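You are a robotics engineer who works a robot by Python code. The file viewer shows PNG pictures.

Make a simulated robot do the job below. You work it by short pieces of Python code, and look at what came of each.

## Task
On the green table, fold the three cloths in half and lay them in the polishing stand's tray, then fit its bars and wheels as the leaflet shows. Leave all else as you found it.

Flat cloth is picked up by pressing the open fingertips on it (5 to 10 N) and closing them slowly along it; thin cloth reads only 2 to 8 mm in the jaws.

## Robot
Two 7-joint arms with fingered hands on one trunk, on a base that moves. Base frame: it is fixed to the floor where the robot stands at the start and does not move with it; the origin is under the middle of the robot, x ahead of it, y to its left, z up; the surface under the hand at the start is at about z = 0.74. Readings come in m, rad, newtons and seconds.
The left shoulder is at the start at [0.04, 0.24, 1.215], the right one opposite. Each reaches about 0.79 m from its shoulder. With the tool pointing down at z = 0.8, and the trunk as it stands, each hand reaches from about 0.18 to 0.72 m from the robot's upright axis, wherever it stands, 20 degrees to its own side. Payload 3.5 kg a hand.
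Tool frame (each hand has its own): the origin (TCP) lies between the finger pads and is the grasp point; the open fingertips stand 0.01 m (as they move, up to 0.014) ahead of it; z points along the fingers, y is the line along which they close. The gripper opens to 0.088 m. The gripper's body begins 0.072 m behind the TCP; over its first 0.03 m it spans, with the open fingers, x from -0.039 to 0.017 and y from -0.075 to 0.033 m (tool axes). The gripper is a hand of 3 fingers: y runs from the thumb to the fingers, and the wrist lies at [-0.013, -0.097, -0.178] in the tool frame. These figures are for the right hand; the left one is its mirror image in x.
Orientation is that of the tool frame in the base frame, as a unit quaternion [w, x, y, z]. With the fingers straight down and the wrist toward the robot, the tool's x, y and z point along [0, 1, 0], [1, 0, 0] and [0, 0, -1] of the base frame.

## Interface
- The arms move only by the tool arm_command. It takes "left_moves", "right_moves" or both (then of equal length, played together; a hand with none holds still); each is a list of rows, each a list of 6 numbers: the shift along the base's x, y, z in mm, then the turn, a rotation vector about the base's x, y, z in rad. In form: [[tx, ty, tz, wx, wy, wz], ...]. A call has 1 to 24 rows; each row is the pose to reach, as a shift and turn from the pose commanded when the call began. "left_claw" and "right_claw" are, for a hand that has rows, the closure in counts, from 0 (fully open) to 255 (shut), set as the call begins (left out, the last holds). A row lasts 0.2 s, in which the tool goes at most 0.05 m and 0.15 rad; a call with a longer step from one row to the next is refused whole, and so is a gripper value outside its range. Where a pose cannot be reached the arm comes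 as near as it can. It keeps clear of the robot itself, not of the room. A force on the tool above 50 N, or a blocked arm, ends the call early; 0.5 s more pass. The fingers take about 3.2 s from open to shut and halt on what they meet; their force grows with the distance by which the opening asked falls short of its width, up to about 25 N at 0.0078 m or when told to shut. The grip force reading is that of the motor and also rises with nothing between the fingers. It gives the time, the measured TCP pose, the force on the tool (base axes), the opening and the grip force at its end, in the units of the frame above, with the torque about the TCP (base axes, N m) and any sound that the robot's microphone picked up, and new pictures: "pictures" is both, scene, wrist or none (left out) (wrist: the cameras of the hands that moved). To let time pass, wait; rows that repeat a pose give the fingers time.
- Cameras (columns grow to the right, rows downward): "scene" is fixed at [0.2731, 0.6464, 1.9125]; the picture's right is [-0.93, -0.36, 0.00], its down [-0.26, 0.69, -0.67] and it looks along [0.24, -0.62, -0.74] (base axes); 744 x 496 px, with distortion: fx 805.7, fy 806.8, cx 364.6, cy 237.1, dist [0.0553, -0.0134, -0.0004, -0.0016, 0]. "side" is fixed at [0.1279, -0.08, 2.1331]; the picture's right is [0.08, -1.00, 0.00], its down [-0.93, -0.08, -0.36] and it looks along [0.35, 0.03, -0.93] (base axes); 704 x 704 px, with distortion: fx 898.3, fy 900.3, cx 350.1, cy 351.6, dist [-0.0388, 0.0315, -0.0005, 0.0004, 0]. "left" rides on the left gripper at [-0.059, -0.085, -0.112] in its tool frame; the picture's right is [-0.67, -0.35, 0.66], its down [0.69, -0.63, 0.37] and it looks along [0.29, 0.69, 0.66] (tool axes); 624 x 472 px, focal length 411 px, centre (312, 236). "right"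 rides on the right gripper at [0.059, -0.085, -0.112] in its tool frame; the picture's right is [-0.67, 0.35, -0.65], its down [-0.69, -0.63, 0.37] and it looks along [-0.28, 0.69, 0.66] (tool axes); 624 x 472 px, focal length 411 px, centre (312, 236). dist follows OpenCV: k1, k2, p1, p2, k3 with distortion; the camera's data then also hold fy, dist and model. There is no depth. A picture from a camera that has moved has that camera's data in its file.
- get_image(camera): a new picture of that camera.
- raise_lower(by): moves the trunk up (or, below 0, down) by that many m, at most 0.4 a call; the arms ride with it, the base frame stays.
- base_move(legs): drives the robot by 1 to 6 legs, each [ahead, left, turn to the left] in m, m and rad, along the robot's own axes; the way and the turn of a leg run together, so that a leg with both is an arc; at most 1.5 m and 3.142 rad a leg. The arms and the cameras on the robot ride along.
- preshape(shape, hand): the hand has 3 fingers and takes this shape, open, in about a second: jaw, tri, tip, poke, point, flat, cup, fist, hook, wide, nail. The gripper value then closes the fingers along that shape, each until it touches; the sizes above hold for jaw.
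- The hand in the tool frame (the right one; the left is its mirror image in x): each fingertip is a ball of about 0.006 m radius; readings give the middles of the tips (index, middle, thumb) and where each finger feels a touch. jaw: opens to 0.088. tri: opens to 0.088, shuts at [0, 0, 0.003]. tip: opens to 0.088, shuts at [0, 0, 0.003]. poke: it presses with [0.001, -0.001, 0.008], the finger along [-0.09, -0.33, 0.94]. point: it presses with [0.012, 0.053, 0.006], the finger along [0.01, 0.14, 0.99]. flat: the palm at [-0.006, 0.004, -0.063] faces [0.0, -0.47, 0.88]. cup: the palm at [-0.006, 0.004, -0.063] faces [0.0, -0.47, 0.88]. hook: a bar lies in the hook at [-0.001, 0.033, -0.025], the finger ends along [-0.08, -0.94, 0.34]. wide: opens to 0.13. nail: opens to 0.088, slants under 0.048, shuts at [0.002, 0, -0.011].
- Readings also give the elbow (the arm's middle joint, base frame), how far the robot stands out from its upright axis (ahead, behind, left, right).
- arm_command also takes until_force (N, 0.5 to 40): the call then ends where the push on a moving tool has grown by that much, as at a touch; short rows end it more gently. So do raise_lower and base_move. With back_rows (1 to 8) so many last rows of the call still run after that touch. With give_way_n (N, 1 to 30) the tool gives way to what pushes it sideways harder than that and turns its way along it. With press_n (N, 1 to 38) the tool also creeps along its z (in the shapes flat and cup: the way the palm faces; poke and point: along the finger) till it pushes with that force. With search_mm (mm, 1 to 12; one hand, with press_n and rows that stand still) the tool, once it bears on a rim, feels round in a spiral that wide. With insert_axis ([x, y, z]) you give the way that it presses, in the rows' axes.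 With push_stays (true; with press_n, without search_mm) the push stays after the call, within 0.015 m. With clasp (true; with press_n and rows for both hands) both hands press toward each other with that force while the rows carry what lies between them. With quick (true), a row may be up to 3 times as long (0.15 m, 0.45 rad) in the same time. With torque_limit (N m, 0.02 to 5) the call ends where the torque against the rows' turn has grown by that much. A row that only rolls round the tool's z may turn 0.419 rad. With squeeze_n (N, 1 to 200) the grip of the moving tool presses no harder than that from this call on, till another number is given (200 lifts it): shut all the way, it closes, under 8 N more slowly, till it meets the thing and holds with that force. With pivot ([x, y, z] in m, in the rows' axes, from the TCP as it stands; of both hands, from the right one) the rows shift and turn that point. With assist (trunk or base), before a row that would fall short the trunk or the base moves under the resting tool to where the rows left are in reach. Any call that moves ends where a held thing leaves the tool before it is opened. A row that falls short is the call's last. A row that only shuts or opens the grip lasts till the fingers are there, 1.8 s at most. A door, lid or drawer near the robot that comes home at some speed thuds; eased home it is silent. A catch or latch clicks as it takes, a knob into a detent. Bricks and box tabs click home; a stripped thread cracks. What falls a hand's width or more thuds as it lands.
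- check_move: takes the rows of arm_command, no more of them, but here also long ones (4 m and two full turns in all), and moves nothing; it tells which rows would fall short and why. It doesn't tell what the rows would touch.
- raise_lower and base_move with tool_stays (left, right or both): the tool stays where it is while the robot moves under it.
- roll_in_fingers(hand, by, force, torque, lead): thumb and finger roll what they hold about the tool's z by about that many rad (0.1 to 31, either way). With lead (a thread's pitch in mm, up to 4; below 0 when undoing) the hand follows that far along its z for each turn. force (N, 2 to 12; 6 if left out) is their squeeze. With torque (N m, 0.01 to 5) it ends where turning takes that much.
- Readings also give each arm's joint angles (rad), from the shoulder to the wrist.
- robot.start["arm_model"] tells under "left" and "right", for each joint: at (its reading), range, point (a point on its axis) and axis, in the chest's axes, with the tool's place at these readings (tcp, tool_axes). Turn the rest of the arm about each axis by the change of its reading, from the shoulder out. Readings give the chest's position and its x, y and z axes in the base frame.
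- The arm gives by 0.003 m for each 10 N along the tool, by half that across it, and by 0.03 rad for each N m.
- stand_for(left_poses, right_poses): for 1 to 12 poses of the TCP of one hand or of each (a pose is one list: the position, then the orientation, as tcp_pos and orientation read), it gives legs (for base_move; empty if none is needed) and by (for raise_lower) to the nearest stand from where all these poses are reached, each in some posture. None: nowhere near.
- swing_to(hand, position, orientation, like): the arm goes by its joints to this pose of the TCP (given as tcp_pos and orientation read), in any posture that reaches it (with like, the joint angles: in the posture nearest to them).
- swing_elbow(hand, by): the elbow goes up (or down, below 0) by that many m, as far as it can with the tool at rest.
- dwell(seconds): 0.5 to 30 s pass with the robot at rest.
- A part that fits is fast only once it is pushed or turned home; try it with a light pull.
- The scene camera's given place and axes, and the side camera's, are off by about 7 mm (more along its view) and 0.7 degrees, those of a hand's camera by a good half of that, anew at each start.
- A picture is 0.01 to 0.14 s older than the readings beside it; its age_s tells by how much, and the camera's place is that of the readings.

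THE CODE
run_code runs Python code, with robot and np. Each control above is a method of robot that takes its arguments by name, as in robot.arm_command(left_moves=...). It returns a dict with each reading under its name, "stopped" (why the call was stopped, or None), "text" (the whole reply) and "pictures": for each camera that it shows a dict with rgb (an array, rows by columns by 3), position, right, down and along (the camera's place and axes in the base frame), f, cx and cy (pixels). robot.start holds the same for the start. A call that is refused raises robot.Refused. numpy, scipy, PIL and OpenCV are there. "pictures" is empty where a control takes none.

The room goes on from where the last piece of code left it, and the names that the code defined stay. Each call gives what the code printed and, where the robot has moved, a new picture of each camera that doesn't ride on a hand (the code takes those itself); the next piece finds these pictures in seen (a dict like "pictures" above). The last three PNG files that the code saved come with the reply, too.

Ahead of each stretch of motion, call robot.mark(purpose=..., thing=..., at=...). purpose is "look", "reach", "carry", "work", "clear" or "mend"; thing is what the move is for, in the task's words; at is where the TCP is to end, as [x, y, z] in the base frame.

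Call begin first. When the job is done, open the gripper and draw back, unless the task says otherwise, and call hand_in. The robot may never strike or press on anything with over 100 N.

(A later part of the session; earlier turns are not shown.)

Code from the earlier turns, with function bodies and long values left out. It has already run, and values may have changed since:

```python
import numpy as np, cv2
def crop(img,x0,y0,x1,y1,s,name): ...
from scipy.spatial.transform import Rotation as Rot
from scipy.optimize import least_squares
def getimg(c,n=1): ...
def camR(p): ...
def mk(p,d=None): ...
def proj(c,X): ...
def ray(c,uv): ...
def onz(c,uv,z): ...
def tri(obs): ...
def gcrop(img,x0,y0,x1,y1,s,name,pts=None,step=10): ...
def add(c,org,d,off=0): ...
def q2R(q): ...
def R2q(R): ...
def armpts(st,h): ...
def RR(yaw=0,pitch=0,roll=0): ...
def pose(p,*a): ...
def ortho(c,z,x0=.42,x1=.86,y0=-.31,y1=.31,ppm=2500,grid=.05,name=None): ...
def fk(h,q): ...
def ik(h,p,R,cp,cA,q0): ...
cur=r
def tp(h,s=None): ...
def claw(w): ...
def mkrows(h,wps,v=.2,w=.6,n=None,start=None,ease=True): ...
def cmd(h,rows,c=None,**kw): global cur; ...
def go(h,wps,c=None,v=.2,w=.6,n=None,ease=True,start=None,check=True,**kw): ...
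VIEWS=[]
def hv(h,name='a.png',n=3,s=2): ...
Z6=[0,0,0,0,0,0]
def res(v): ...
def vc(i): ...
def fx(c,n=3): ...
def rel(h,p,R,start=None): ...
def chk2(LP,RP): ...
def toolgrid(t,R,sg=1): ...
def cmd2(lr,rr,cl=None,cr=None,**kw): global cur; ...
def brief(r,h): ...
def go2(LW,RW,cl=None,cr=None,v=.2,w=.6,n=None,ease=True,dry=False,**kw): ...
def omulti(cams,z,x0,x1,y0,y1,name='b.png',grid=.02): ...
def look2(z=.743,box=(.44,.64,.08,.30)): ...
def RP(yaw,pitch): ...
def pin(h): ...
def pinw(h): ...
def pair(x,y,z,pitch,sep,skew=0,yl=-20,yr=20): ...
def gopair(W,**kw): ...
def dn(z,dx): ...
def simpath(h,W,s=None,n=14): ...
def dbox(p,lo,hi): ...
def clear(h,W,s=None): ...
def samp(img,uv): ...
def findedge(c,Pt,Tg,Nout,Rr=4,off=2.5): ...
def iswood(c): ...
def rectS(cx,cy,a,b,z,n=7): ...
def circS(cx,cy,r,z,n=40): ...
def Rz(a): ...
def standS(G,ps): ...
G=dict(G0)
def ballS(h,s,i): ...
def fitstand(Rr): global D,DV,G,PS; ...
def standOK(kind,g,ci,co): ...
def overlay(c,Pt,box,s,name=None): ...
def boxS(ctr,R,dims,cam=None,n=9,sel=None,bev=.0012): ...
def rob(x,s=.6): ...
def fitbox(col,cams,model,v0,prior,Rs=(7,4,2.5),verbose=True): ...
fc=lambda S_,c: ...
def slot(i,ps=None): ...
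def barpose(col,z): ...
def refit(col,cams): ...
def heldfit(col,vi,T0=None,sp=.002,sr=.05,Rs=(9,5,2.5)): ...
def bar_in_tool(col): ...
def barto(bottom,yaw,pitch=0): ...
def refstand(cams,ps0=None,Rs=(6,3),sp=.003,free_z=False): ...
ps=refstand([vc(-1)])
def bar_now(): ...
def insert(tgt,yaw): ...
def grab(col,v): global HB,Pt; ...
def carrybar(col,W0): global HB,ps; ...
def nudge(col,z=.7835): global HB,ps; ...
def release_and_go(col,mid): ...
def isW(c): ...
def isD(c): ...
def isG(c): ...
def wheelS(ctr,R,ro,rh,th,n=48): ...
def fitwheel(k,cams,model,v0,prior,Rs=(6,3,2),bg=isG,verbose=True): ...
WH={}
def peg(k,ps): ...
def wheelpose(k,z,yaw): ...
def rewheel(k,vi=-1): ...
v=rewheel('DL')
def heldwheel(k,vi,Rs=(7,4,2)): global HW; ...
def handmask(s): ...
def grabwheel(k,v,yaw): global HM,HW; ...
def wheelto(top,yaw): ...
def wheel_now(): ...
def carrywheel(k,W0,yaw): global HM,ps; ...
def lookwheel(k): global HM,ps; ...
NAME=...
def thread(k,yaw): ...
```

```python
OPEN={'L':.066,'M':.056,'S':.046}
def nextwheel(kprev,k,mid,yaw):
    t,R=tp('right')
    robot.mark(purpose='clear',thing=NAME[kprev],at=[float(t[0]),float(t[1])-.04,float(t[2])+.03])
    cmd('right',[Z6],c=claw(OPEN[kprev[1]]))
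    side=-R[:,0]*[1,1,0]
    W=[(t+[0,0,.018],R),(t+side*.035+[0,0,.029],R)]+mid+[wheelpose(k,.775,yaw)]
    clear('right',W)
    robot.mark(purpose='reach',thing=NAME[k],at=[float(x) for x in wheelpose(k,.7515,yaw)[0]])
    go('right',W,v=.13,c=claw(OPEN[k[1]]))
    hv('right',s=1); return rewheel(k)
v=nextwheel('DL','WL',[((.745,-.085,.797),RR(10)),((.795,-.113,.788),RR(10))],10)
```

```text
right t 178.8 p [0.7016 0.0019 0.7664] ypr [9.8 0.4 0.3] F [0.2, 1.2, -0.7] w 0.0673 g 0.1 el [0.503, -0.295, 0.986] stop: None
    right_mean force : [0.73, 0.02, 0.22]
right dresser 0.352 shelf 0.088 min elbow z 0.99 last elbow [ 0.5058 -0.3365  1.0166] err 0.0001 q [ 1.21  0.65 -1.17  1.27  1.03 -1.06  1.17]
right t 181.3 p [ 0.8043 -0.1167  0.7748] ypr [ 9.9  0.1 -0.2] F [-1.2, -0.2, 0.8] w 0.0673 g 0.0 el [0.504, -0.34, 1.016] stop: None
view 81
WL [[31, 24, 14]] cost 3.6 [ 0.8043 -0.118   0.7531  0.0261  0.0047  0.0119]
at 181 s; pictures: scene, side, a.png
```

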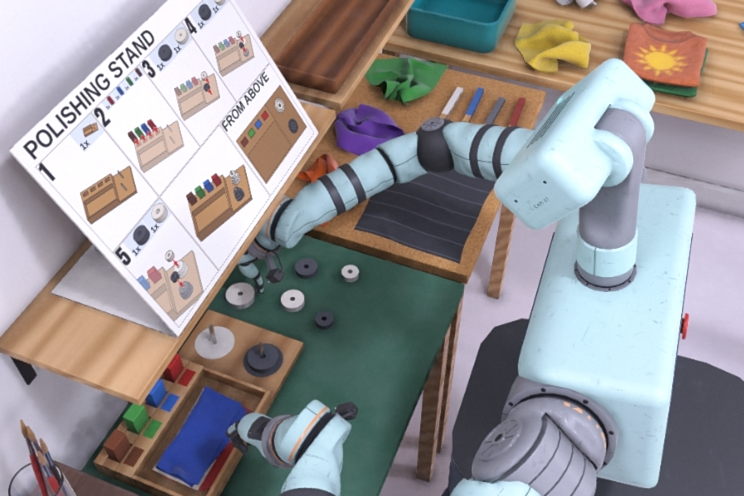

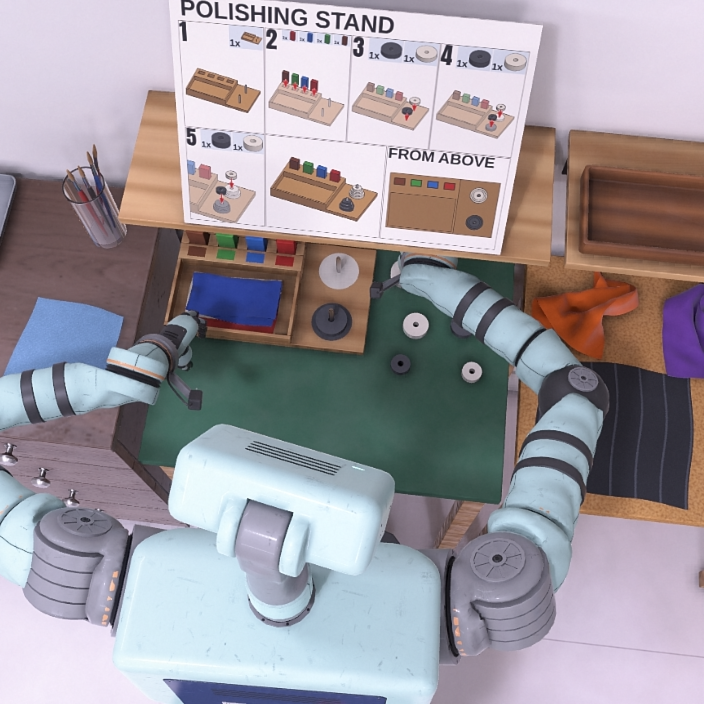

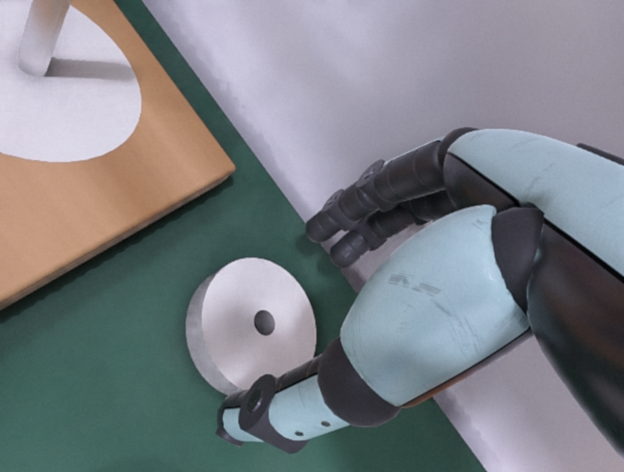

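```python
def carrywheel(k,W0,yaw):
    pg=peg(k[0],ps); W=W0+[wheelto([pg[0],pg[1],.8228],yaw)]
    clear('right',W)
    robot.mark(purpose='carry',thing=NAME[k],at=[float(x) for x in wheelto([pg[0],pg[1],G['zp']+.012*(1+'LMS'.index(k[1]))],yaw)[0]])
    go('right',W,v=.12)
    return lookwheel(k)
def thread(k,yaw):
    pg=peg(k[0],ps); zt=G['zp']+.012*(1+'LMS'.index(k[1]))-.0035
    robot.mark(purpose='work',thing=NAME[k],at=[float(x) for x in wheelto([pg[0],pg[1],zt+.002],yaw)[0]])
    a=np.array(rel('right',*wheelto([pg[0],pg[1],.8205],yaw))); e=np.array(rel('right',*wheelto([pg[0],pg[1],zt],yaw)))
    n=int(np.ceil((.8205-zt)/.005)); r=cmd('right',[a]+[a+(e-a)*i/n for i in range(1,n+1)],until_force=6)
    print('wheel top',wheel_now()[0],'expected',zt+.002); hv('right',s=1); return wheel_now()[0][2]-zt-.002
grabwheel('WL',v,10)
if .04<cur['right_width']<.053:
    e=carrywheel('WL',[wheelto((.803,-.116,.775),10),wheelto((.798,-.09,.81),10),wheelto((.7965,-.05,.8228),10)],10)
```

```text
right t 182.3 p [ 0.8044 -0.1164  0.7519] ypr [9.9 0.  0.3] F [-0.4, -1.3, 0.8] w 0.0673 g 0.1 el [0.501, -0.333, 1.005] stop: None
right t 183.9 p [ 0.8045 -0.1165  0.7522] ypr [9.9 0.  0.3] F [-0.4, -1.2, 0.6] w 0.0441 g 10.2 el [0.501, -0.333, 1.005] stop: None
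    right_mean force : [-0.33, -1.21, 0.73]
    right_touch : [[0.0042, 0.022, 0.0045], [-0.0093, 0.0224, 0.0023], [0.0001, -0.028, 0.0027]]
[[0.0051, 0.026, 0.004], [-0.0086, 0.0262, 0.0038], [0.0006, -0.0321, 0.0026]]
view 82
 held [14 12 10] cost 4.3 [-0.0007 -0.0015  0.0012 -0.0074  0.0023] top [ 0.8029 -0.1189  0.7518] tilt deg [-0.39 -0.2 ]
right dresser 0.375 shelf 0.056 min elbow z 1.008 last elbow [ 0.5311 -0.2564  1.034 ] err 0.0002 q [ 1.36  0.41 -1.16  1.18  1.08 -1.28  1.34]
right t 186.1 p [0.798 0.    0.823] ypr [10.4 -0.6  0.1] F [0.3, -1.4, -1.5] w 0.0435 g 10.2 el [0.529, -0.2581, 1.035] stop: None
    right_touch : [[0.0036, 0.0229, 0.0037], [-0.0085, 0.022, 0.0038], [-0.0009, -0.028, 0.0038]]
view 83
 held [14 11  9] cost 3.5 [-0.0004 -0.0003  0.0006  0.0047  0.0066] top [ 0.7962 -0.0029  0.8221] tilt deg [ 0.48 -0.23]
stand [84] 3.2 [0.8244 0.1609] -2.58
peg [ 0.7964 -0.0039  0.7572] err [-0.2116  0.9751]
at 186 s; pictures: scene, side, a.png
```

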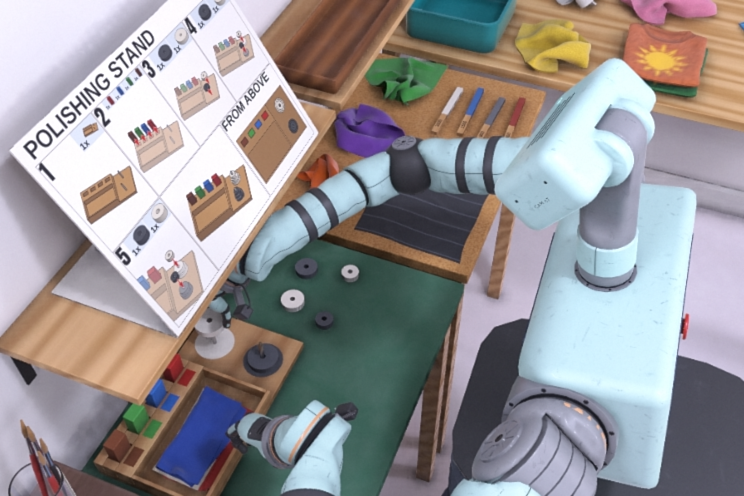

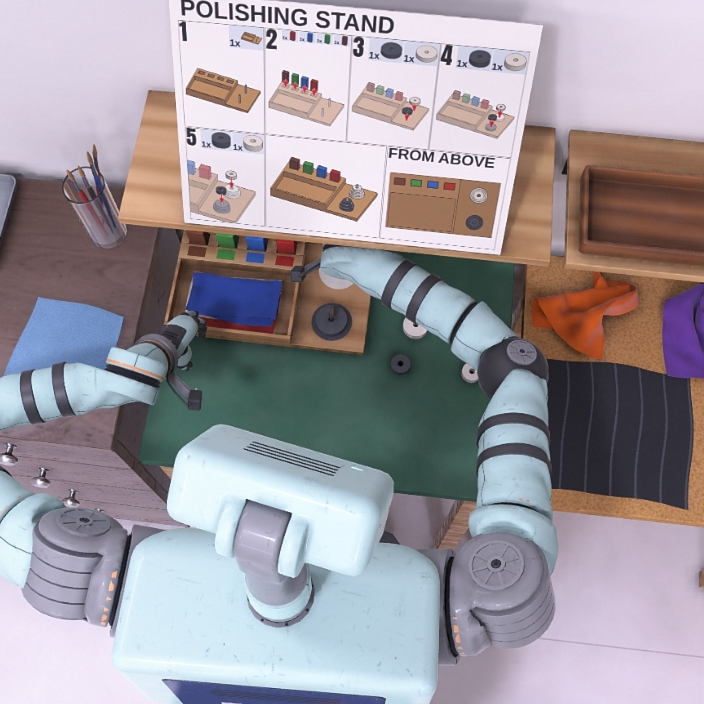

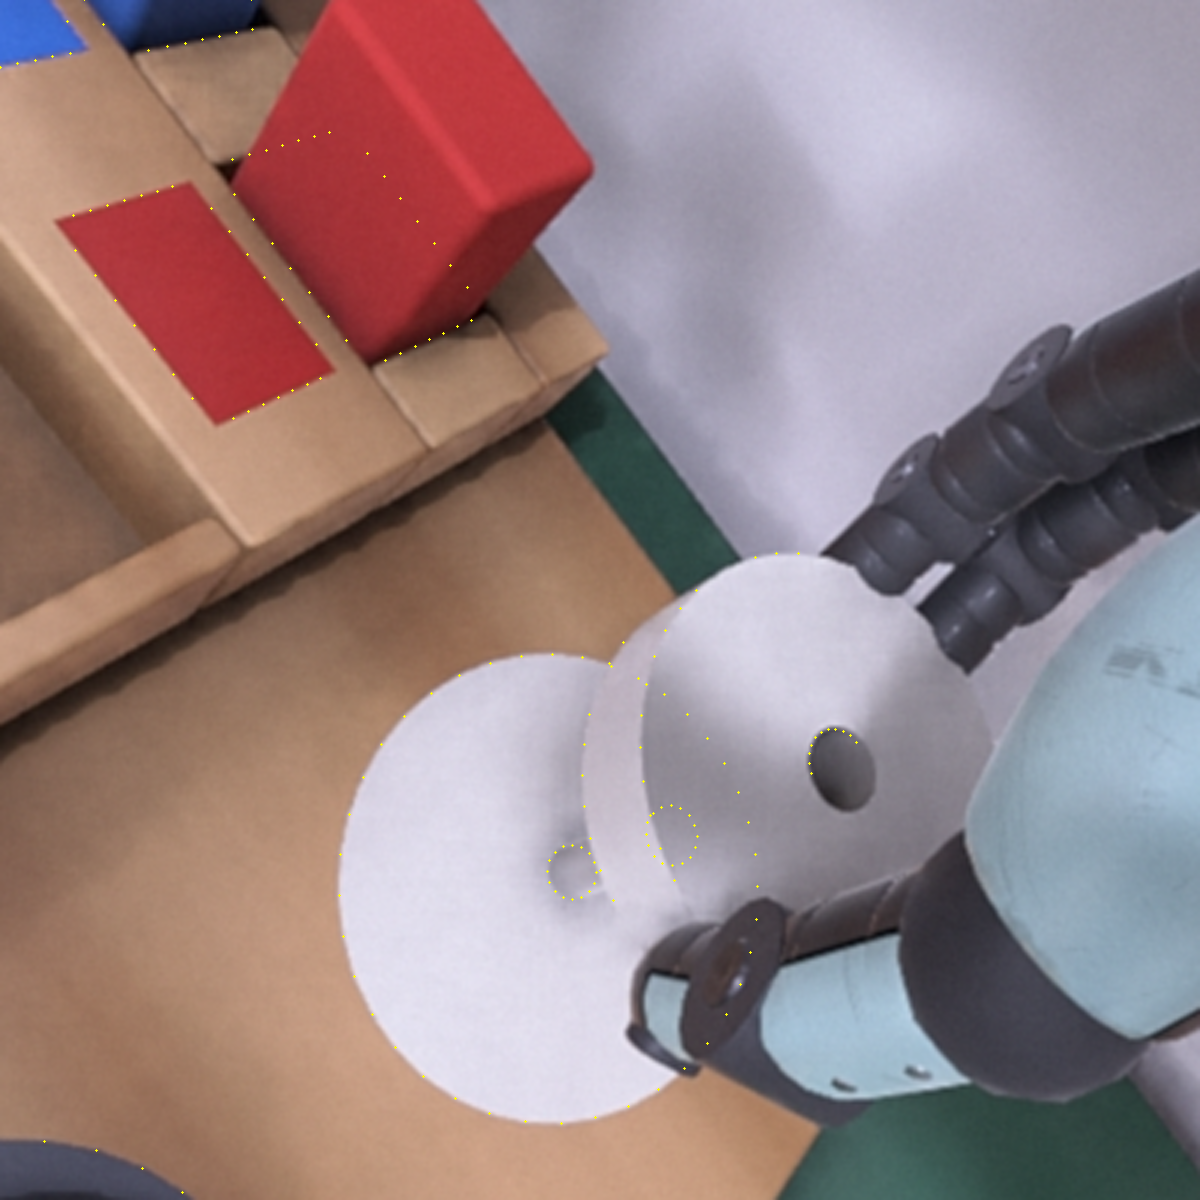

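```python
print(tp('right'),WH,NAME,OPEN)
```

```text
(array([0.798, 0.   , 0.823]), array([[-0.1803,  0.9836, -0.01  ],
       [ 0.9836,  0.1803,  0.0005],
       [ 0.0023, -0.0097, -0.9999]])) {'DL': array([ 0.8014, -0.2519,  0.7526,  0.0261,  0.0045,  0.012 ]), 'WL': array([ 0.8043, -0.118 ,  0.753 ,  0.0261,  0.0043,  0.0119]), 'DM': array([ 0.7162, -0.218 ,  0.7526,  0.0211,  0.0047,  0.0119]), 'WM': array([ 0.7089, -0.1392,  0.7533,  0.0212,  0.0046,  0.0118]), 'DS': array([ 0.6379, -0.1176,  0.7537,  0.016 ,  0.0045,  0.0118]), 'WS': array([ 0.6337, -0.2343,  0.753 ,  0.0162,  0.0047,  0.0118])} {'DL': 'large dark wheel', 'DM': 'middle dark wheel', 'DS': 'small dark wheel', 'WL': 'large white wheel', 'WM': 'middle white wheel', 'WS': 'small white wheel'} {'L': 0.066, 'M': 0.056, 'S': 0.046}
at 186 s; pictures: none, as the robot has not moved
```

```python
dz=thread('WL',10); print(dz)
```

```text
right t 189.3 p [ 0.7985 -0.0008  0.7681] ypr [ 9.9 -0.  -0.3] F [0.7, -1.4, 0.7] w 0.0435 g 9.7 el [0.52, -0.244, 1.009] stop: stopped in row 12 (right hand): the force on the tool changed by as much as was asked; the commanded pose now lies on the row's line, as far along as the tool got
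    right_touch : [[0.0038, 0.0219, 0.0037], [-0.0088, 0.0225, 0.0037], [-0.0008, -0.0278, 0.0026]]
wheel top [ 0.7967 -0.0037  0.7672] expected 0.767666714944029
view 84
-0.0004977199469554643
at 189 s; pictures: scene, side, a.png
```

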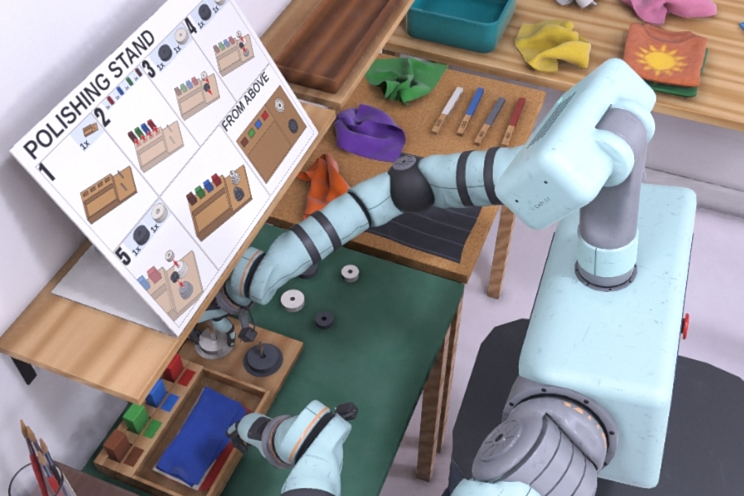

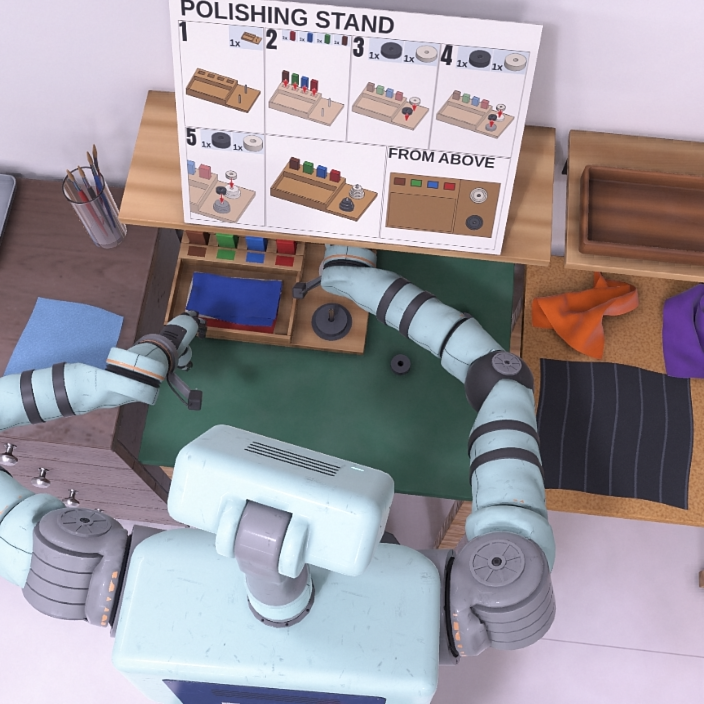

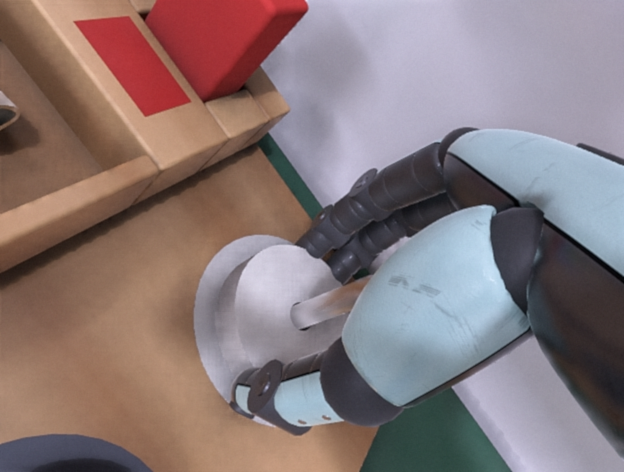

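```python
v=nextwheel('WL','DM',[((.78,-.105,.80),RR(10)),((.728,-.20,.79),RR(10))],10); print(v)
```

```text
right t 190.6 p [ 0.7982 -0.0016  0.7673] ypr [ 9.9 -0.  -0.3] F [1.1, -0.5, 0.5] w 0.0687 g 0.0 el [0.519, -0.245, 1.008] stop: None
    right_mean force : [1.26, -0.53, 0.94]
right dresser 0.355 shelf 0.079 min elbow z 1.014 last elbow [ 0.434  -0.448   1.0306] err 0.0002 q [ 0.99  1.04 -1.12  1.76  0.95 -1.05  1.28]
right t 193.8 p [ 0.716  -0.2175  0.7752] ypr [9.9 0.  0.2] F [-0.6, 0.3, -0.2] w 0.0554 g 0.0 el [0.431, -0.451, 1.028] stop: None
view 85
DM [[36, 24, 14]] cost 1.9 [ 0.716  -0.2184  0.753   0.021   0.0048  0.0119]
[ 0.716  -0.2184  0.753   0.021   0.0048  0.0119]
at 194 s; pictures: scene, side, a.png
```

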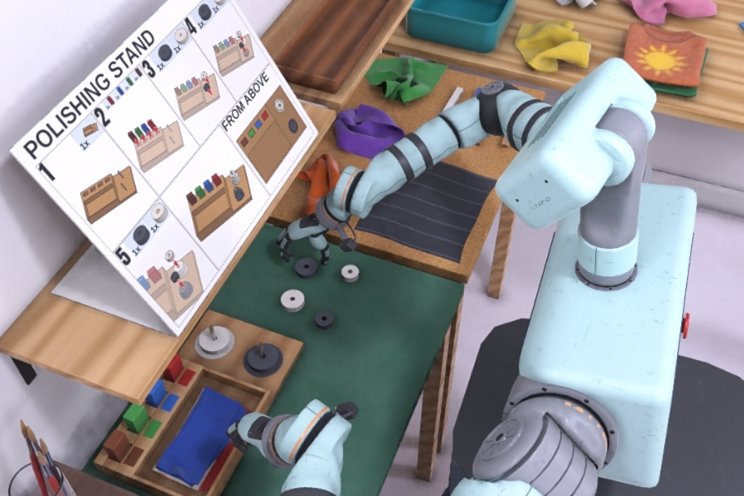

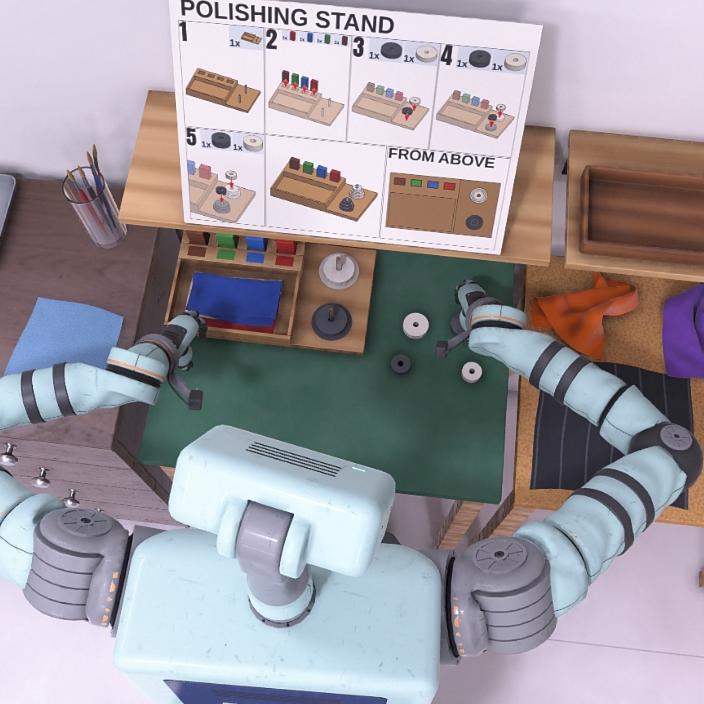

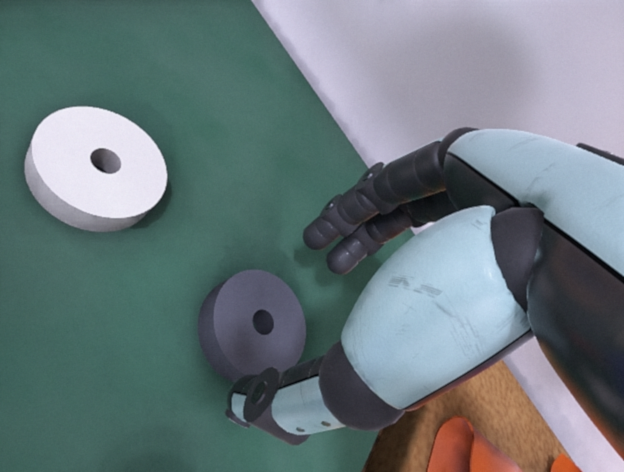

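```python
grabwheel('DM',v,10)
```

```text
right t 194.8 p [ 0.7153 -0.2167  0.7516] ypr [9.9 0.  0.2] F [0.8, 0.7, 0.7] w 0.0554 g 0.2 el [0.429, -0.446, 1.014] stop: None
right t 196.5 p [ 0.7153 -0.2167  0.7518] ypr [9.9 0.  0.2] F [1.0, 0.7, 0.6] w 0.0351 g 7.6 el [0.429, -0.446, 1.014] stop: None
    right_mean force : [0.96, 0.75, 0.67]
    right_touch : [[0.0043, 0.0198, 0.0038], [-0.0093, 0.0195, 0.0028], [-0.0016, -0.0213, 0.0028]]
[[0.0053, 0.0229, 0.0031], [-0.0099, 0.0228, 0.0026], [-0.0003, -0.025, 0.0028]]
view 86
 held [12 11  9] cost 1.3 [-0.0003 -0.0008  0.0006 -0.0047  0.0036] top [ 0.7152 -0.2188  0.7524] tilt deg [-0.23 -0.25]
at 197 s; pictures: scene, side, a.png
```

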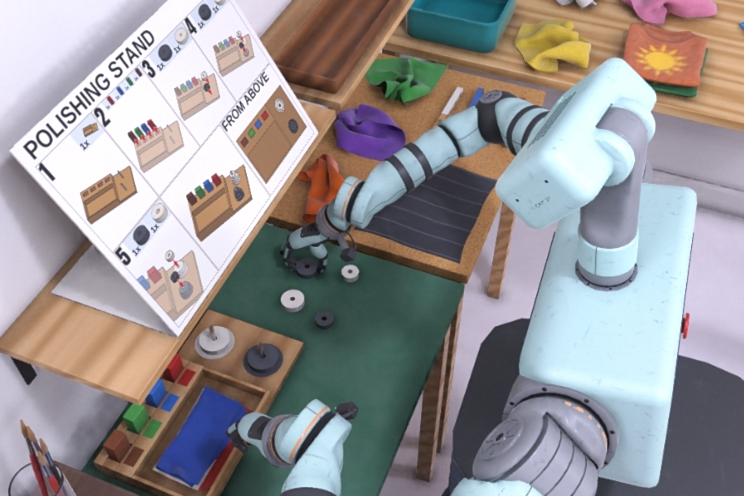

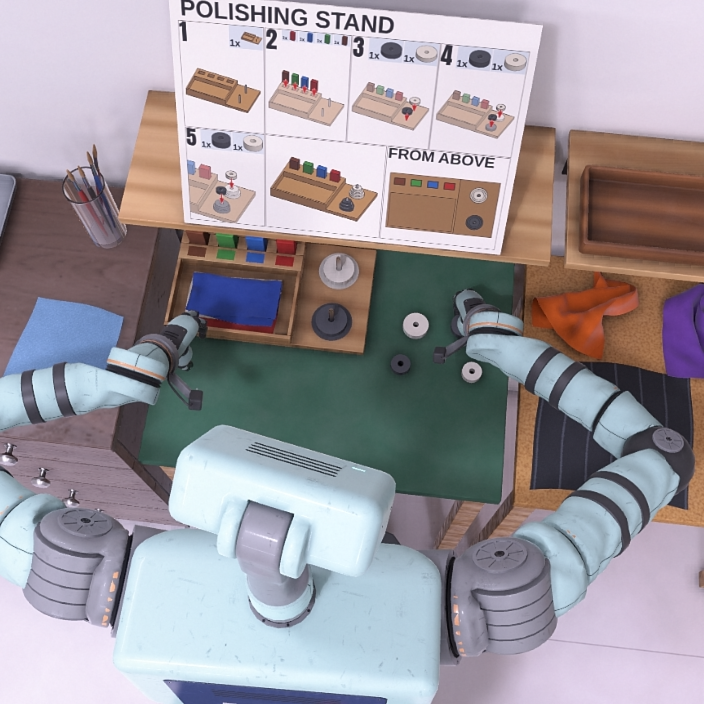

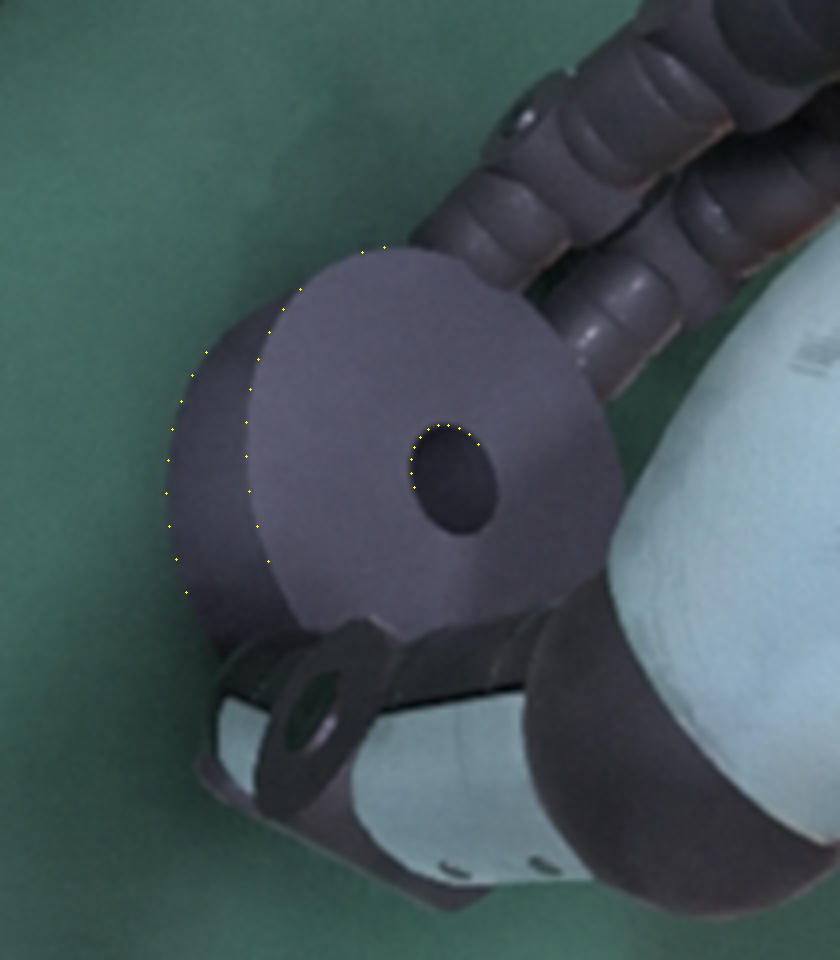

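```python
e=carrywheel('DM',[wheelto((.715,-.216,.775),10),wheelto((.710,-.15,.81),10),wheelto((.705,-.06,.8228),10)],10); print(e)
```

```text
right dresser 0.371 shelf 0.094 min elbow z 1.01 last elbow [ 0.5146 -0.2973  1.0099] err 0.0002 q [ 1.24  0.52 -1.17  1.65  1.04 -1.59  1.69]
right t 199.5 p [0.7023 0.0036 0.8221] ypr [ 9.8 -0.5 -0.5] F [-0.3, -1.4, -1.1] w 0.0354 g 10.2 el [0.514, -0.297, 1.012] stop: None
    right_touch : [[0.0041, 0.0187, 0.0029], [-0.0083, 0.0189, 0.0031], [-0.0005, -0.0214, 0.0024]]
view 87
 held [ 9 11 10] cost 2.5 [-0.0002  0.0001 -0.0005  0.0113  0.0204] top [0.7023 0.0013 0.8232] tilt deg [ 0.95 -0.53]
stand [102] 3.7 [0.8245 0.1611] -2.56
peg [0.7026 0.0006 0.7572] err [-0.2308  0.6433]
[-0.0002  0.0006  0.066 ]
at 200 s; pictures: scene, side, a.png
```

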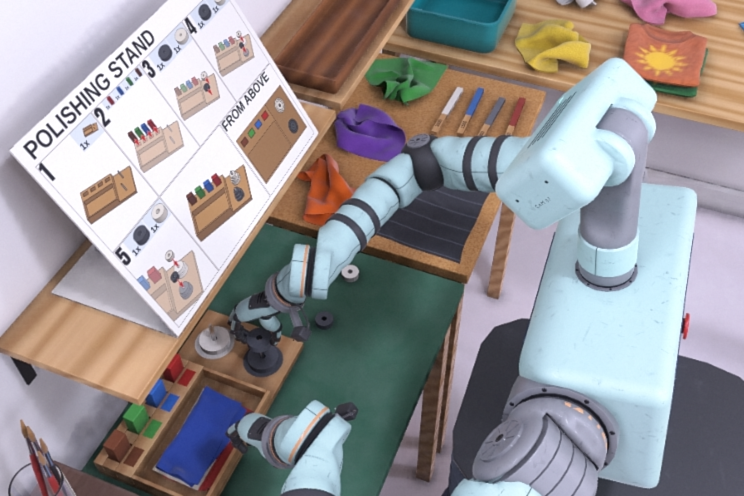

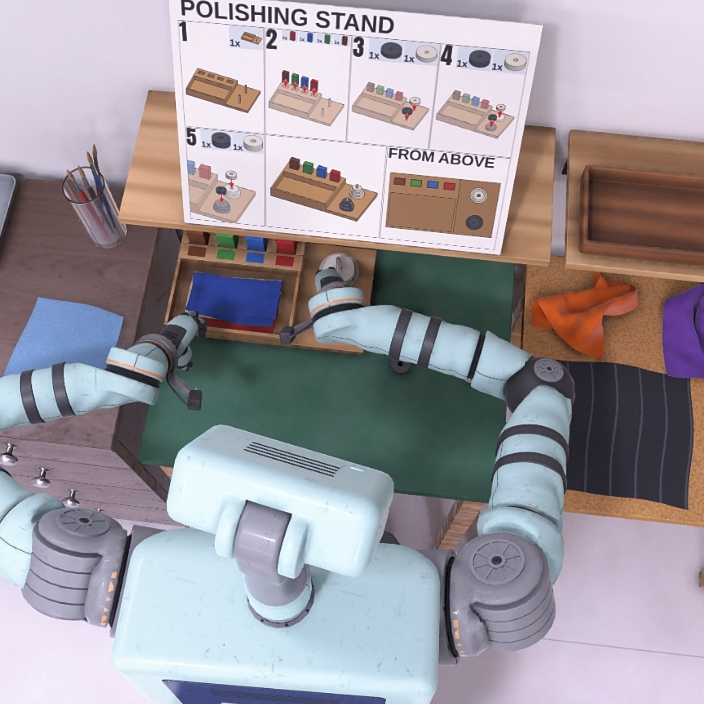

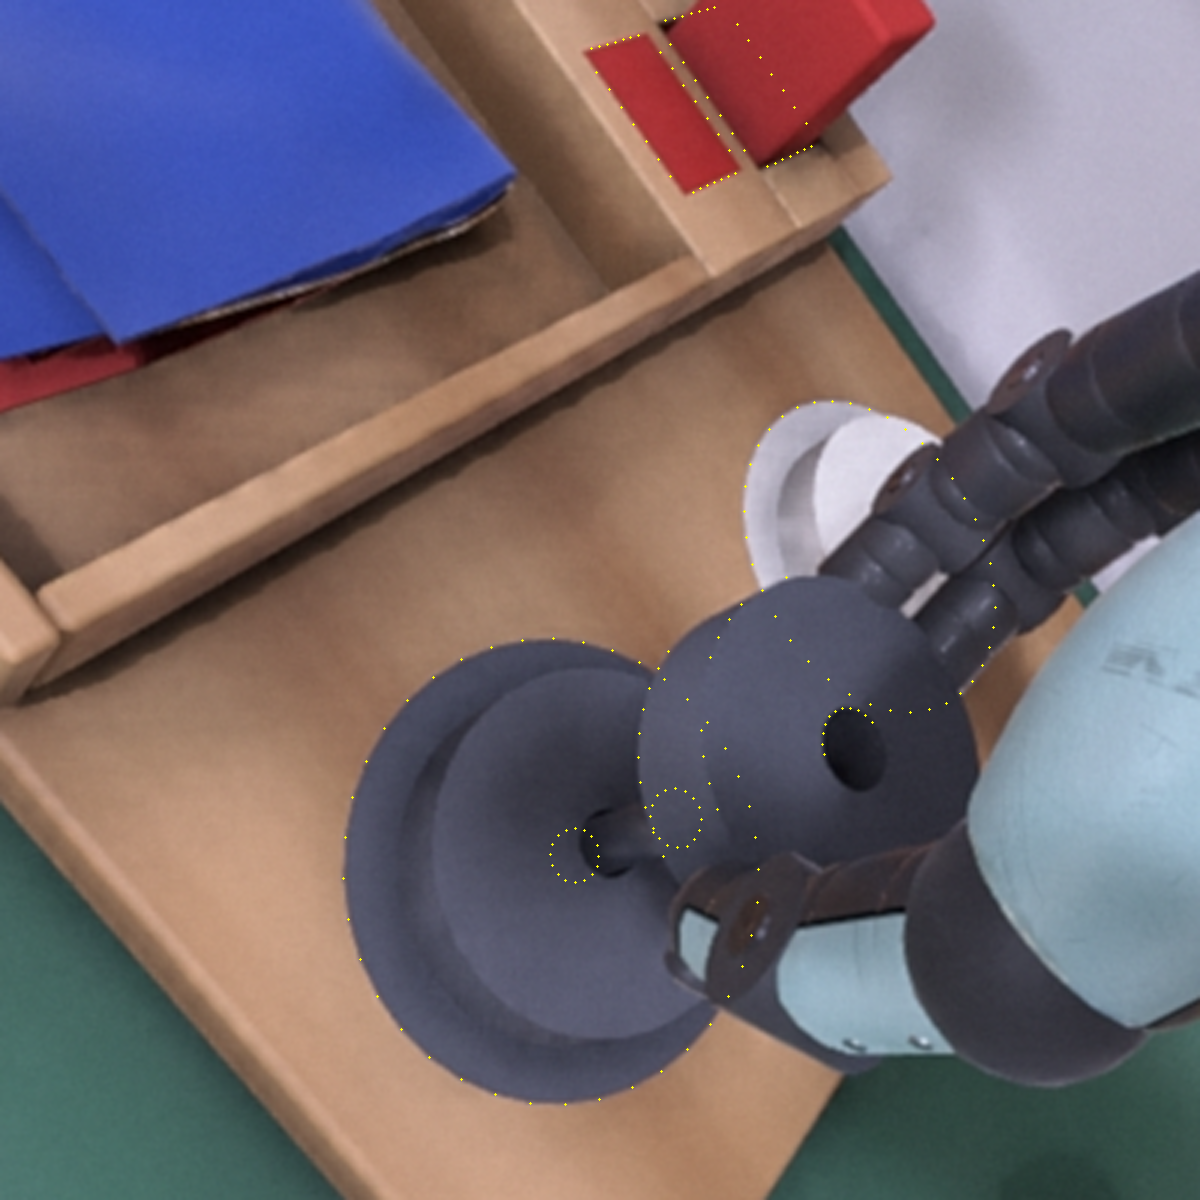

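```python
dz=thread('DM',10); print(dz)
```

```text
right t 202.0 p [0.7024 0.0026 0.7786] ypr [10.2  0.6 -0.9] F [0.8, -0.8, 4.7] w 0.0357 g 10.2 el [0.506, -0.293, 0.994] stop: None
    right_touch : [[0.0037, 0.019, 0.0027], [-0.0079, 0.0192, 0.0025], [-0.0006, -0.0196, 0.002]]
wheel top [0.7024 0.0003 0.7797] expected 0.7796667149440291
view 88
-8.785568430978372e-06
at 202 s; pictures: scene, side, a.png
```

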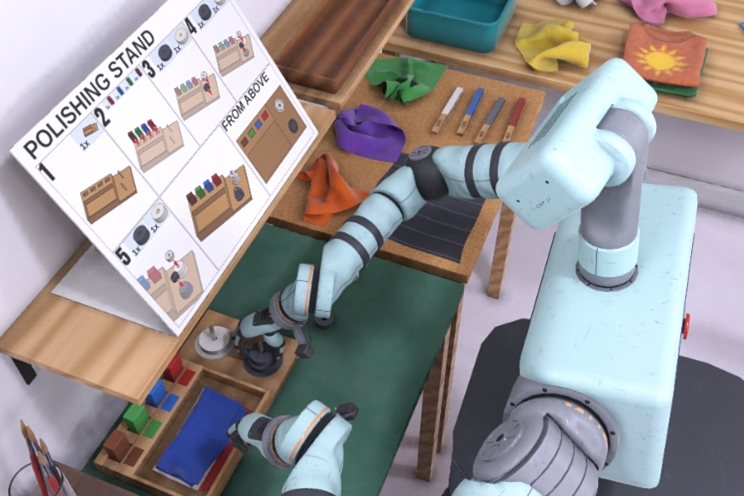

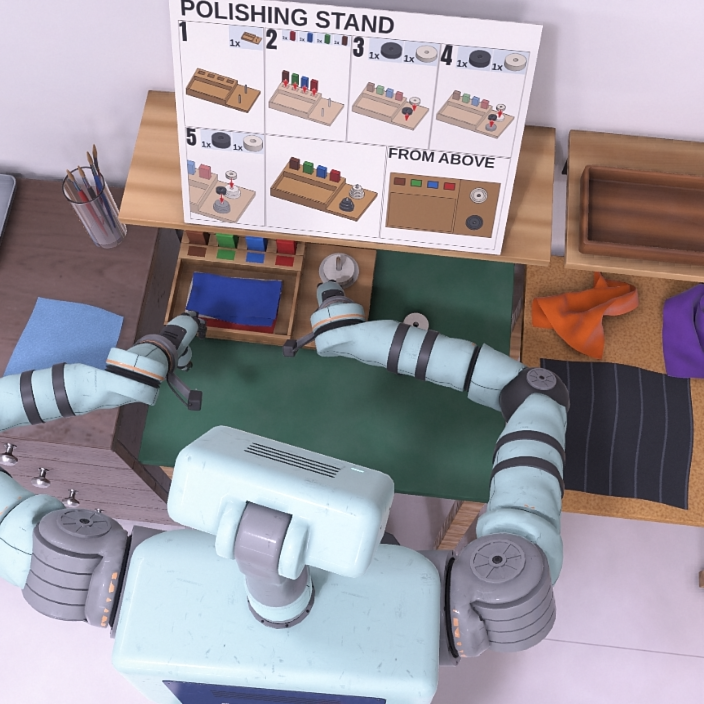

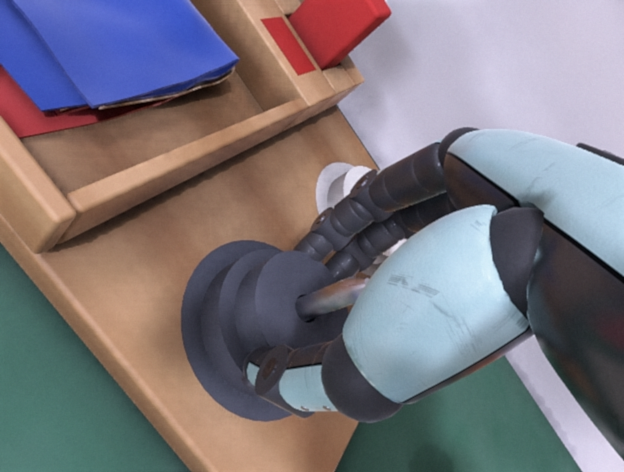

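```python
v=nextwheel('DM','WM',[((.709,-.095,.798),RR(10))],10); print(v)
```

```text
right t 204.2 p [0.7033 0.0027 0.7788] ypr [10.2  0.4 -0.9] F [-0.3, 0.0, -0.6] w 0.0534 g 0.1 el [0.507, -0.293, 0.994] stop: None
    right_mean force : [-0.38, 0.01, -0.48]
right dresser 0.354 shelf 0.105 min elbow z 0.997 last elbow [ 0.4652 -0.4044  1.0133] err 0.0002 q [ 1.06  0.87 -1.18  1.77  0.92 -1.24  1.48]
right t 206.5 p [ 0.7079 -0.1386  0.773 ] ypr [10.2  0.3 -0.2] F [0.9, 0.8, -0.3] w 0.0539 g 0.1 el [0.462, -0.407, 1.011] stop: None
view 89
WM [[38, 24, 15]] cost 1.2 [ 0.7094 -0.1392  0.753   0.0211  0.0048  0.0119]
[ 0.7094 -0.1392  0.753   0.0211  0.0048  0.0119]
at 206 s; pictures: scene, side, a.png
```

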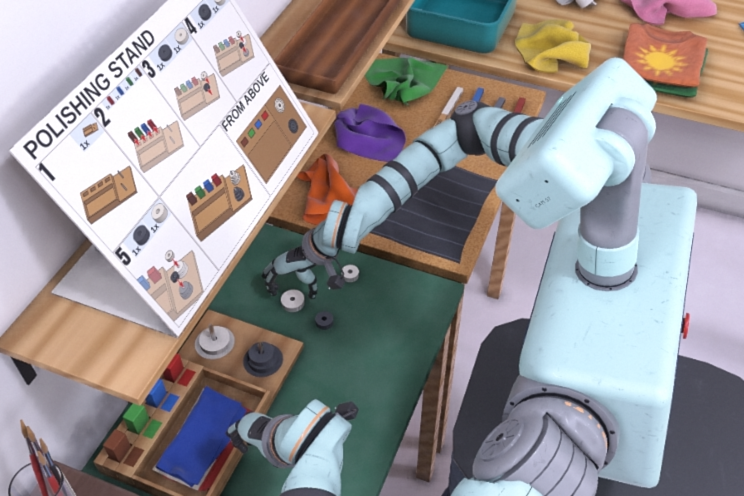

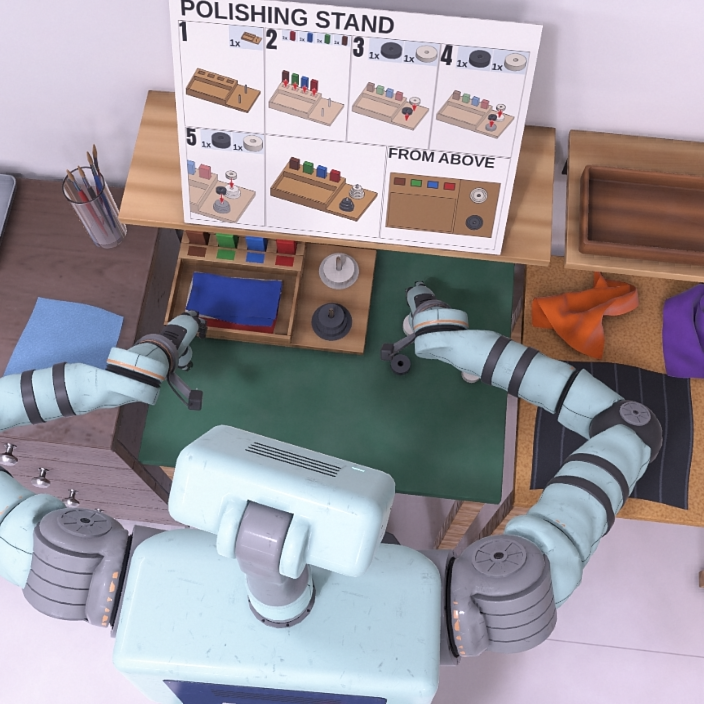

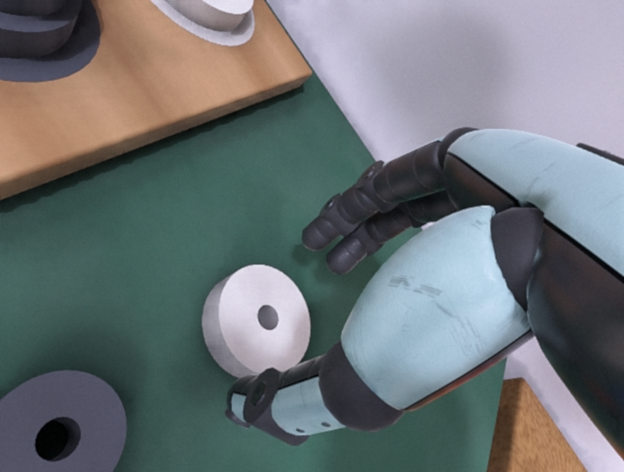

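```python
grabwheel('WM',v,10)
```

```text
right t 207.3 p [ 0.709  -0.1377  0.7514] ypr [ 9.9 -0.3  0.2] F [-0.3, 1.1, -0.6] w 0.0539 g 0.1 el [0.461, -0.401, 1.0] stop: None
right t 208.8 p [ 0.7093 -0.1378  0.7519] ypr [ 9.9 -0.3  0.2] F [-0.3, 1.3, -0.5] w 0.036 g 7.2 el [0.461, -0.401, 1.0] stop: None
    right_mean force : [-0.27, 1.35, -0.45]
    right_touch : [[0.0059, 0.0188, 0.0033], [-0.0078, 0.019, 0.0033], [0.0004, -0.0207, 0.003]]
[[0.0042, 0.0235, 0.0031], [-0.0088, 0.0222, 0.0031], [0.0, -0.0258, 0.0031]]
view 90
 held [12 11 10] cost 1.5 [-0.0002 -0.0004  0.0004 -0.0022  0.0068] top [ 0.709  -0.1394  0.7526] tilt deg [-0.06 -0.4 ]
at 209 s; pictures: scene, side, a.png
```

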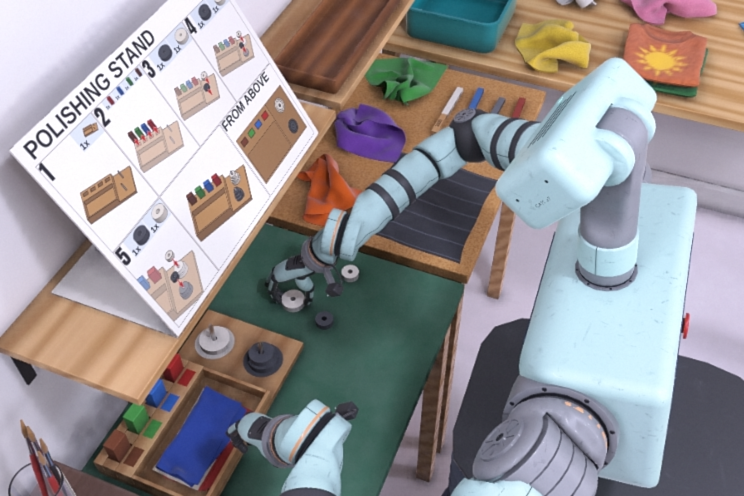

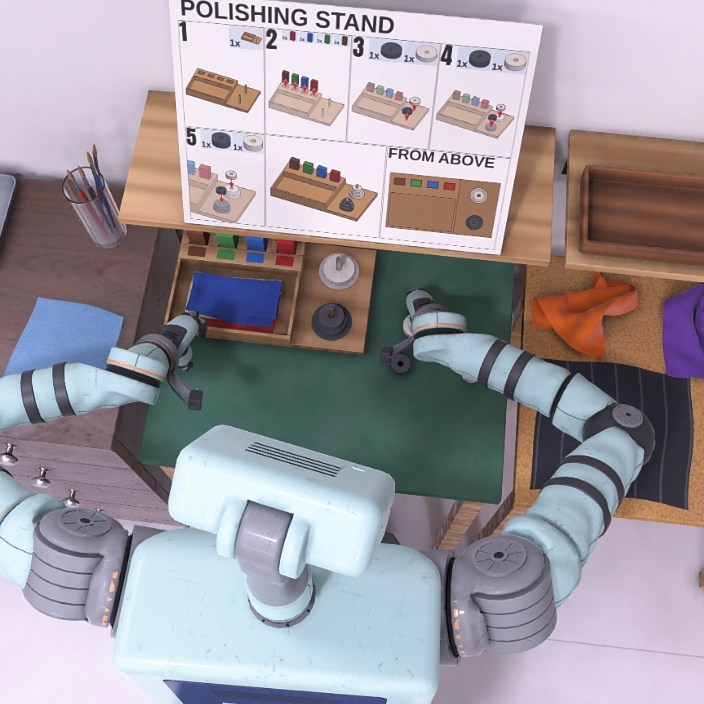

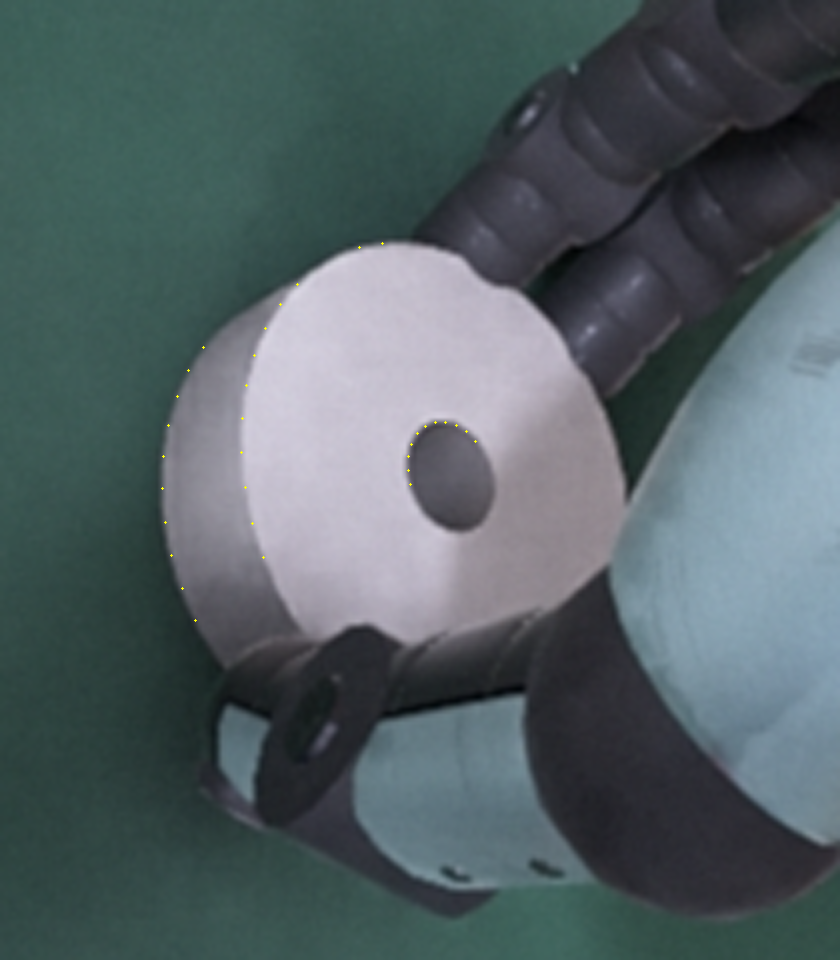

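```python
e=carrywheel('WM',[wheelto((.711,-.138,.775),10),wheelto((.745,-.095,.808),10),wheelto((.78,-.045,.8228),10)],10); print(e)
```

```text
right dresser 0.374 shelf 0.057 min elbow z 1.005 last elbow [ 0.53   -0.2562  1.0336] err 0.0002 q [ 1.36  0.41 -1.16  1.18  1.08 -1.28  1.34]
right t 211.4 p [ 0.7967 -0.001   0.822 ] ypr [ 9.9 -0.3 -0.4] F [-0.5, -0.5, -2.3] w 0.0351 g 9.6 el [0.528, -0.258, 1.033] stop: None
    right_touch : [[0.0051, 0.0184, 0.0032], [-0.0082, 0.0184, 0.0026], [0.0, -0.0213, 0.0023]]
view 91
 held [10 11 10] cost 1.8 [-0.0003  0.0002  0.0001  0.0023 -0.0182] top [ 0.7967 -0.0029  0.8227] tilt deg [-0.24  1.2 ]
stand [88] 4.0 [0.8244 0.1608] -2.61
peg [ 0.7963 -0.004   0.7572] err [0.3202 1.1443]
[0.0003 0.0011 0.0655]
at 211 s; pictures: scene, side, a.png
```

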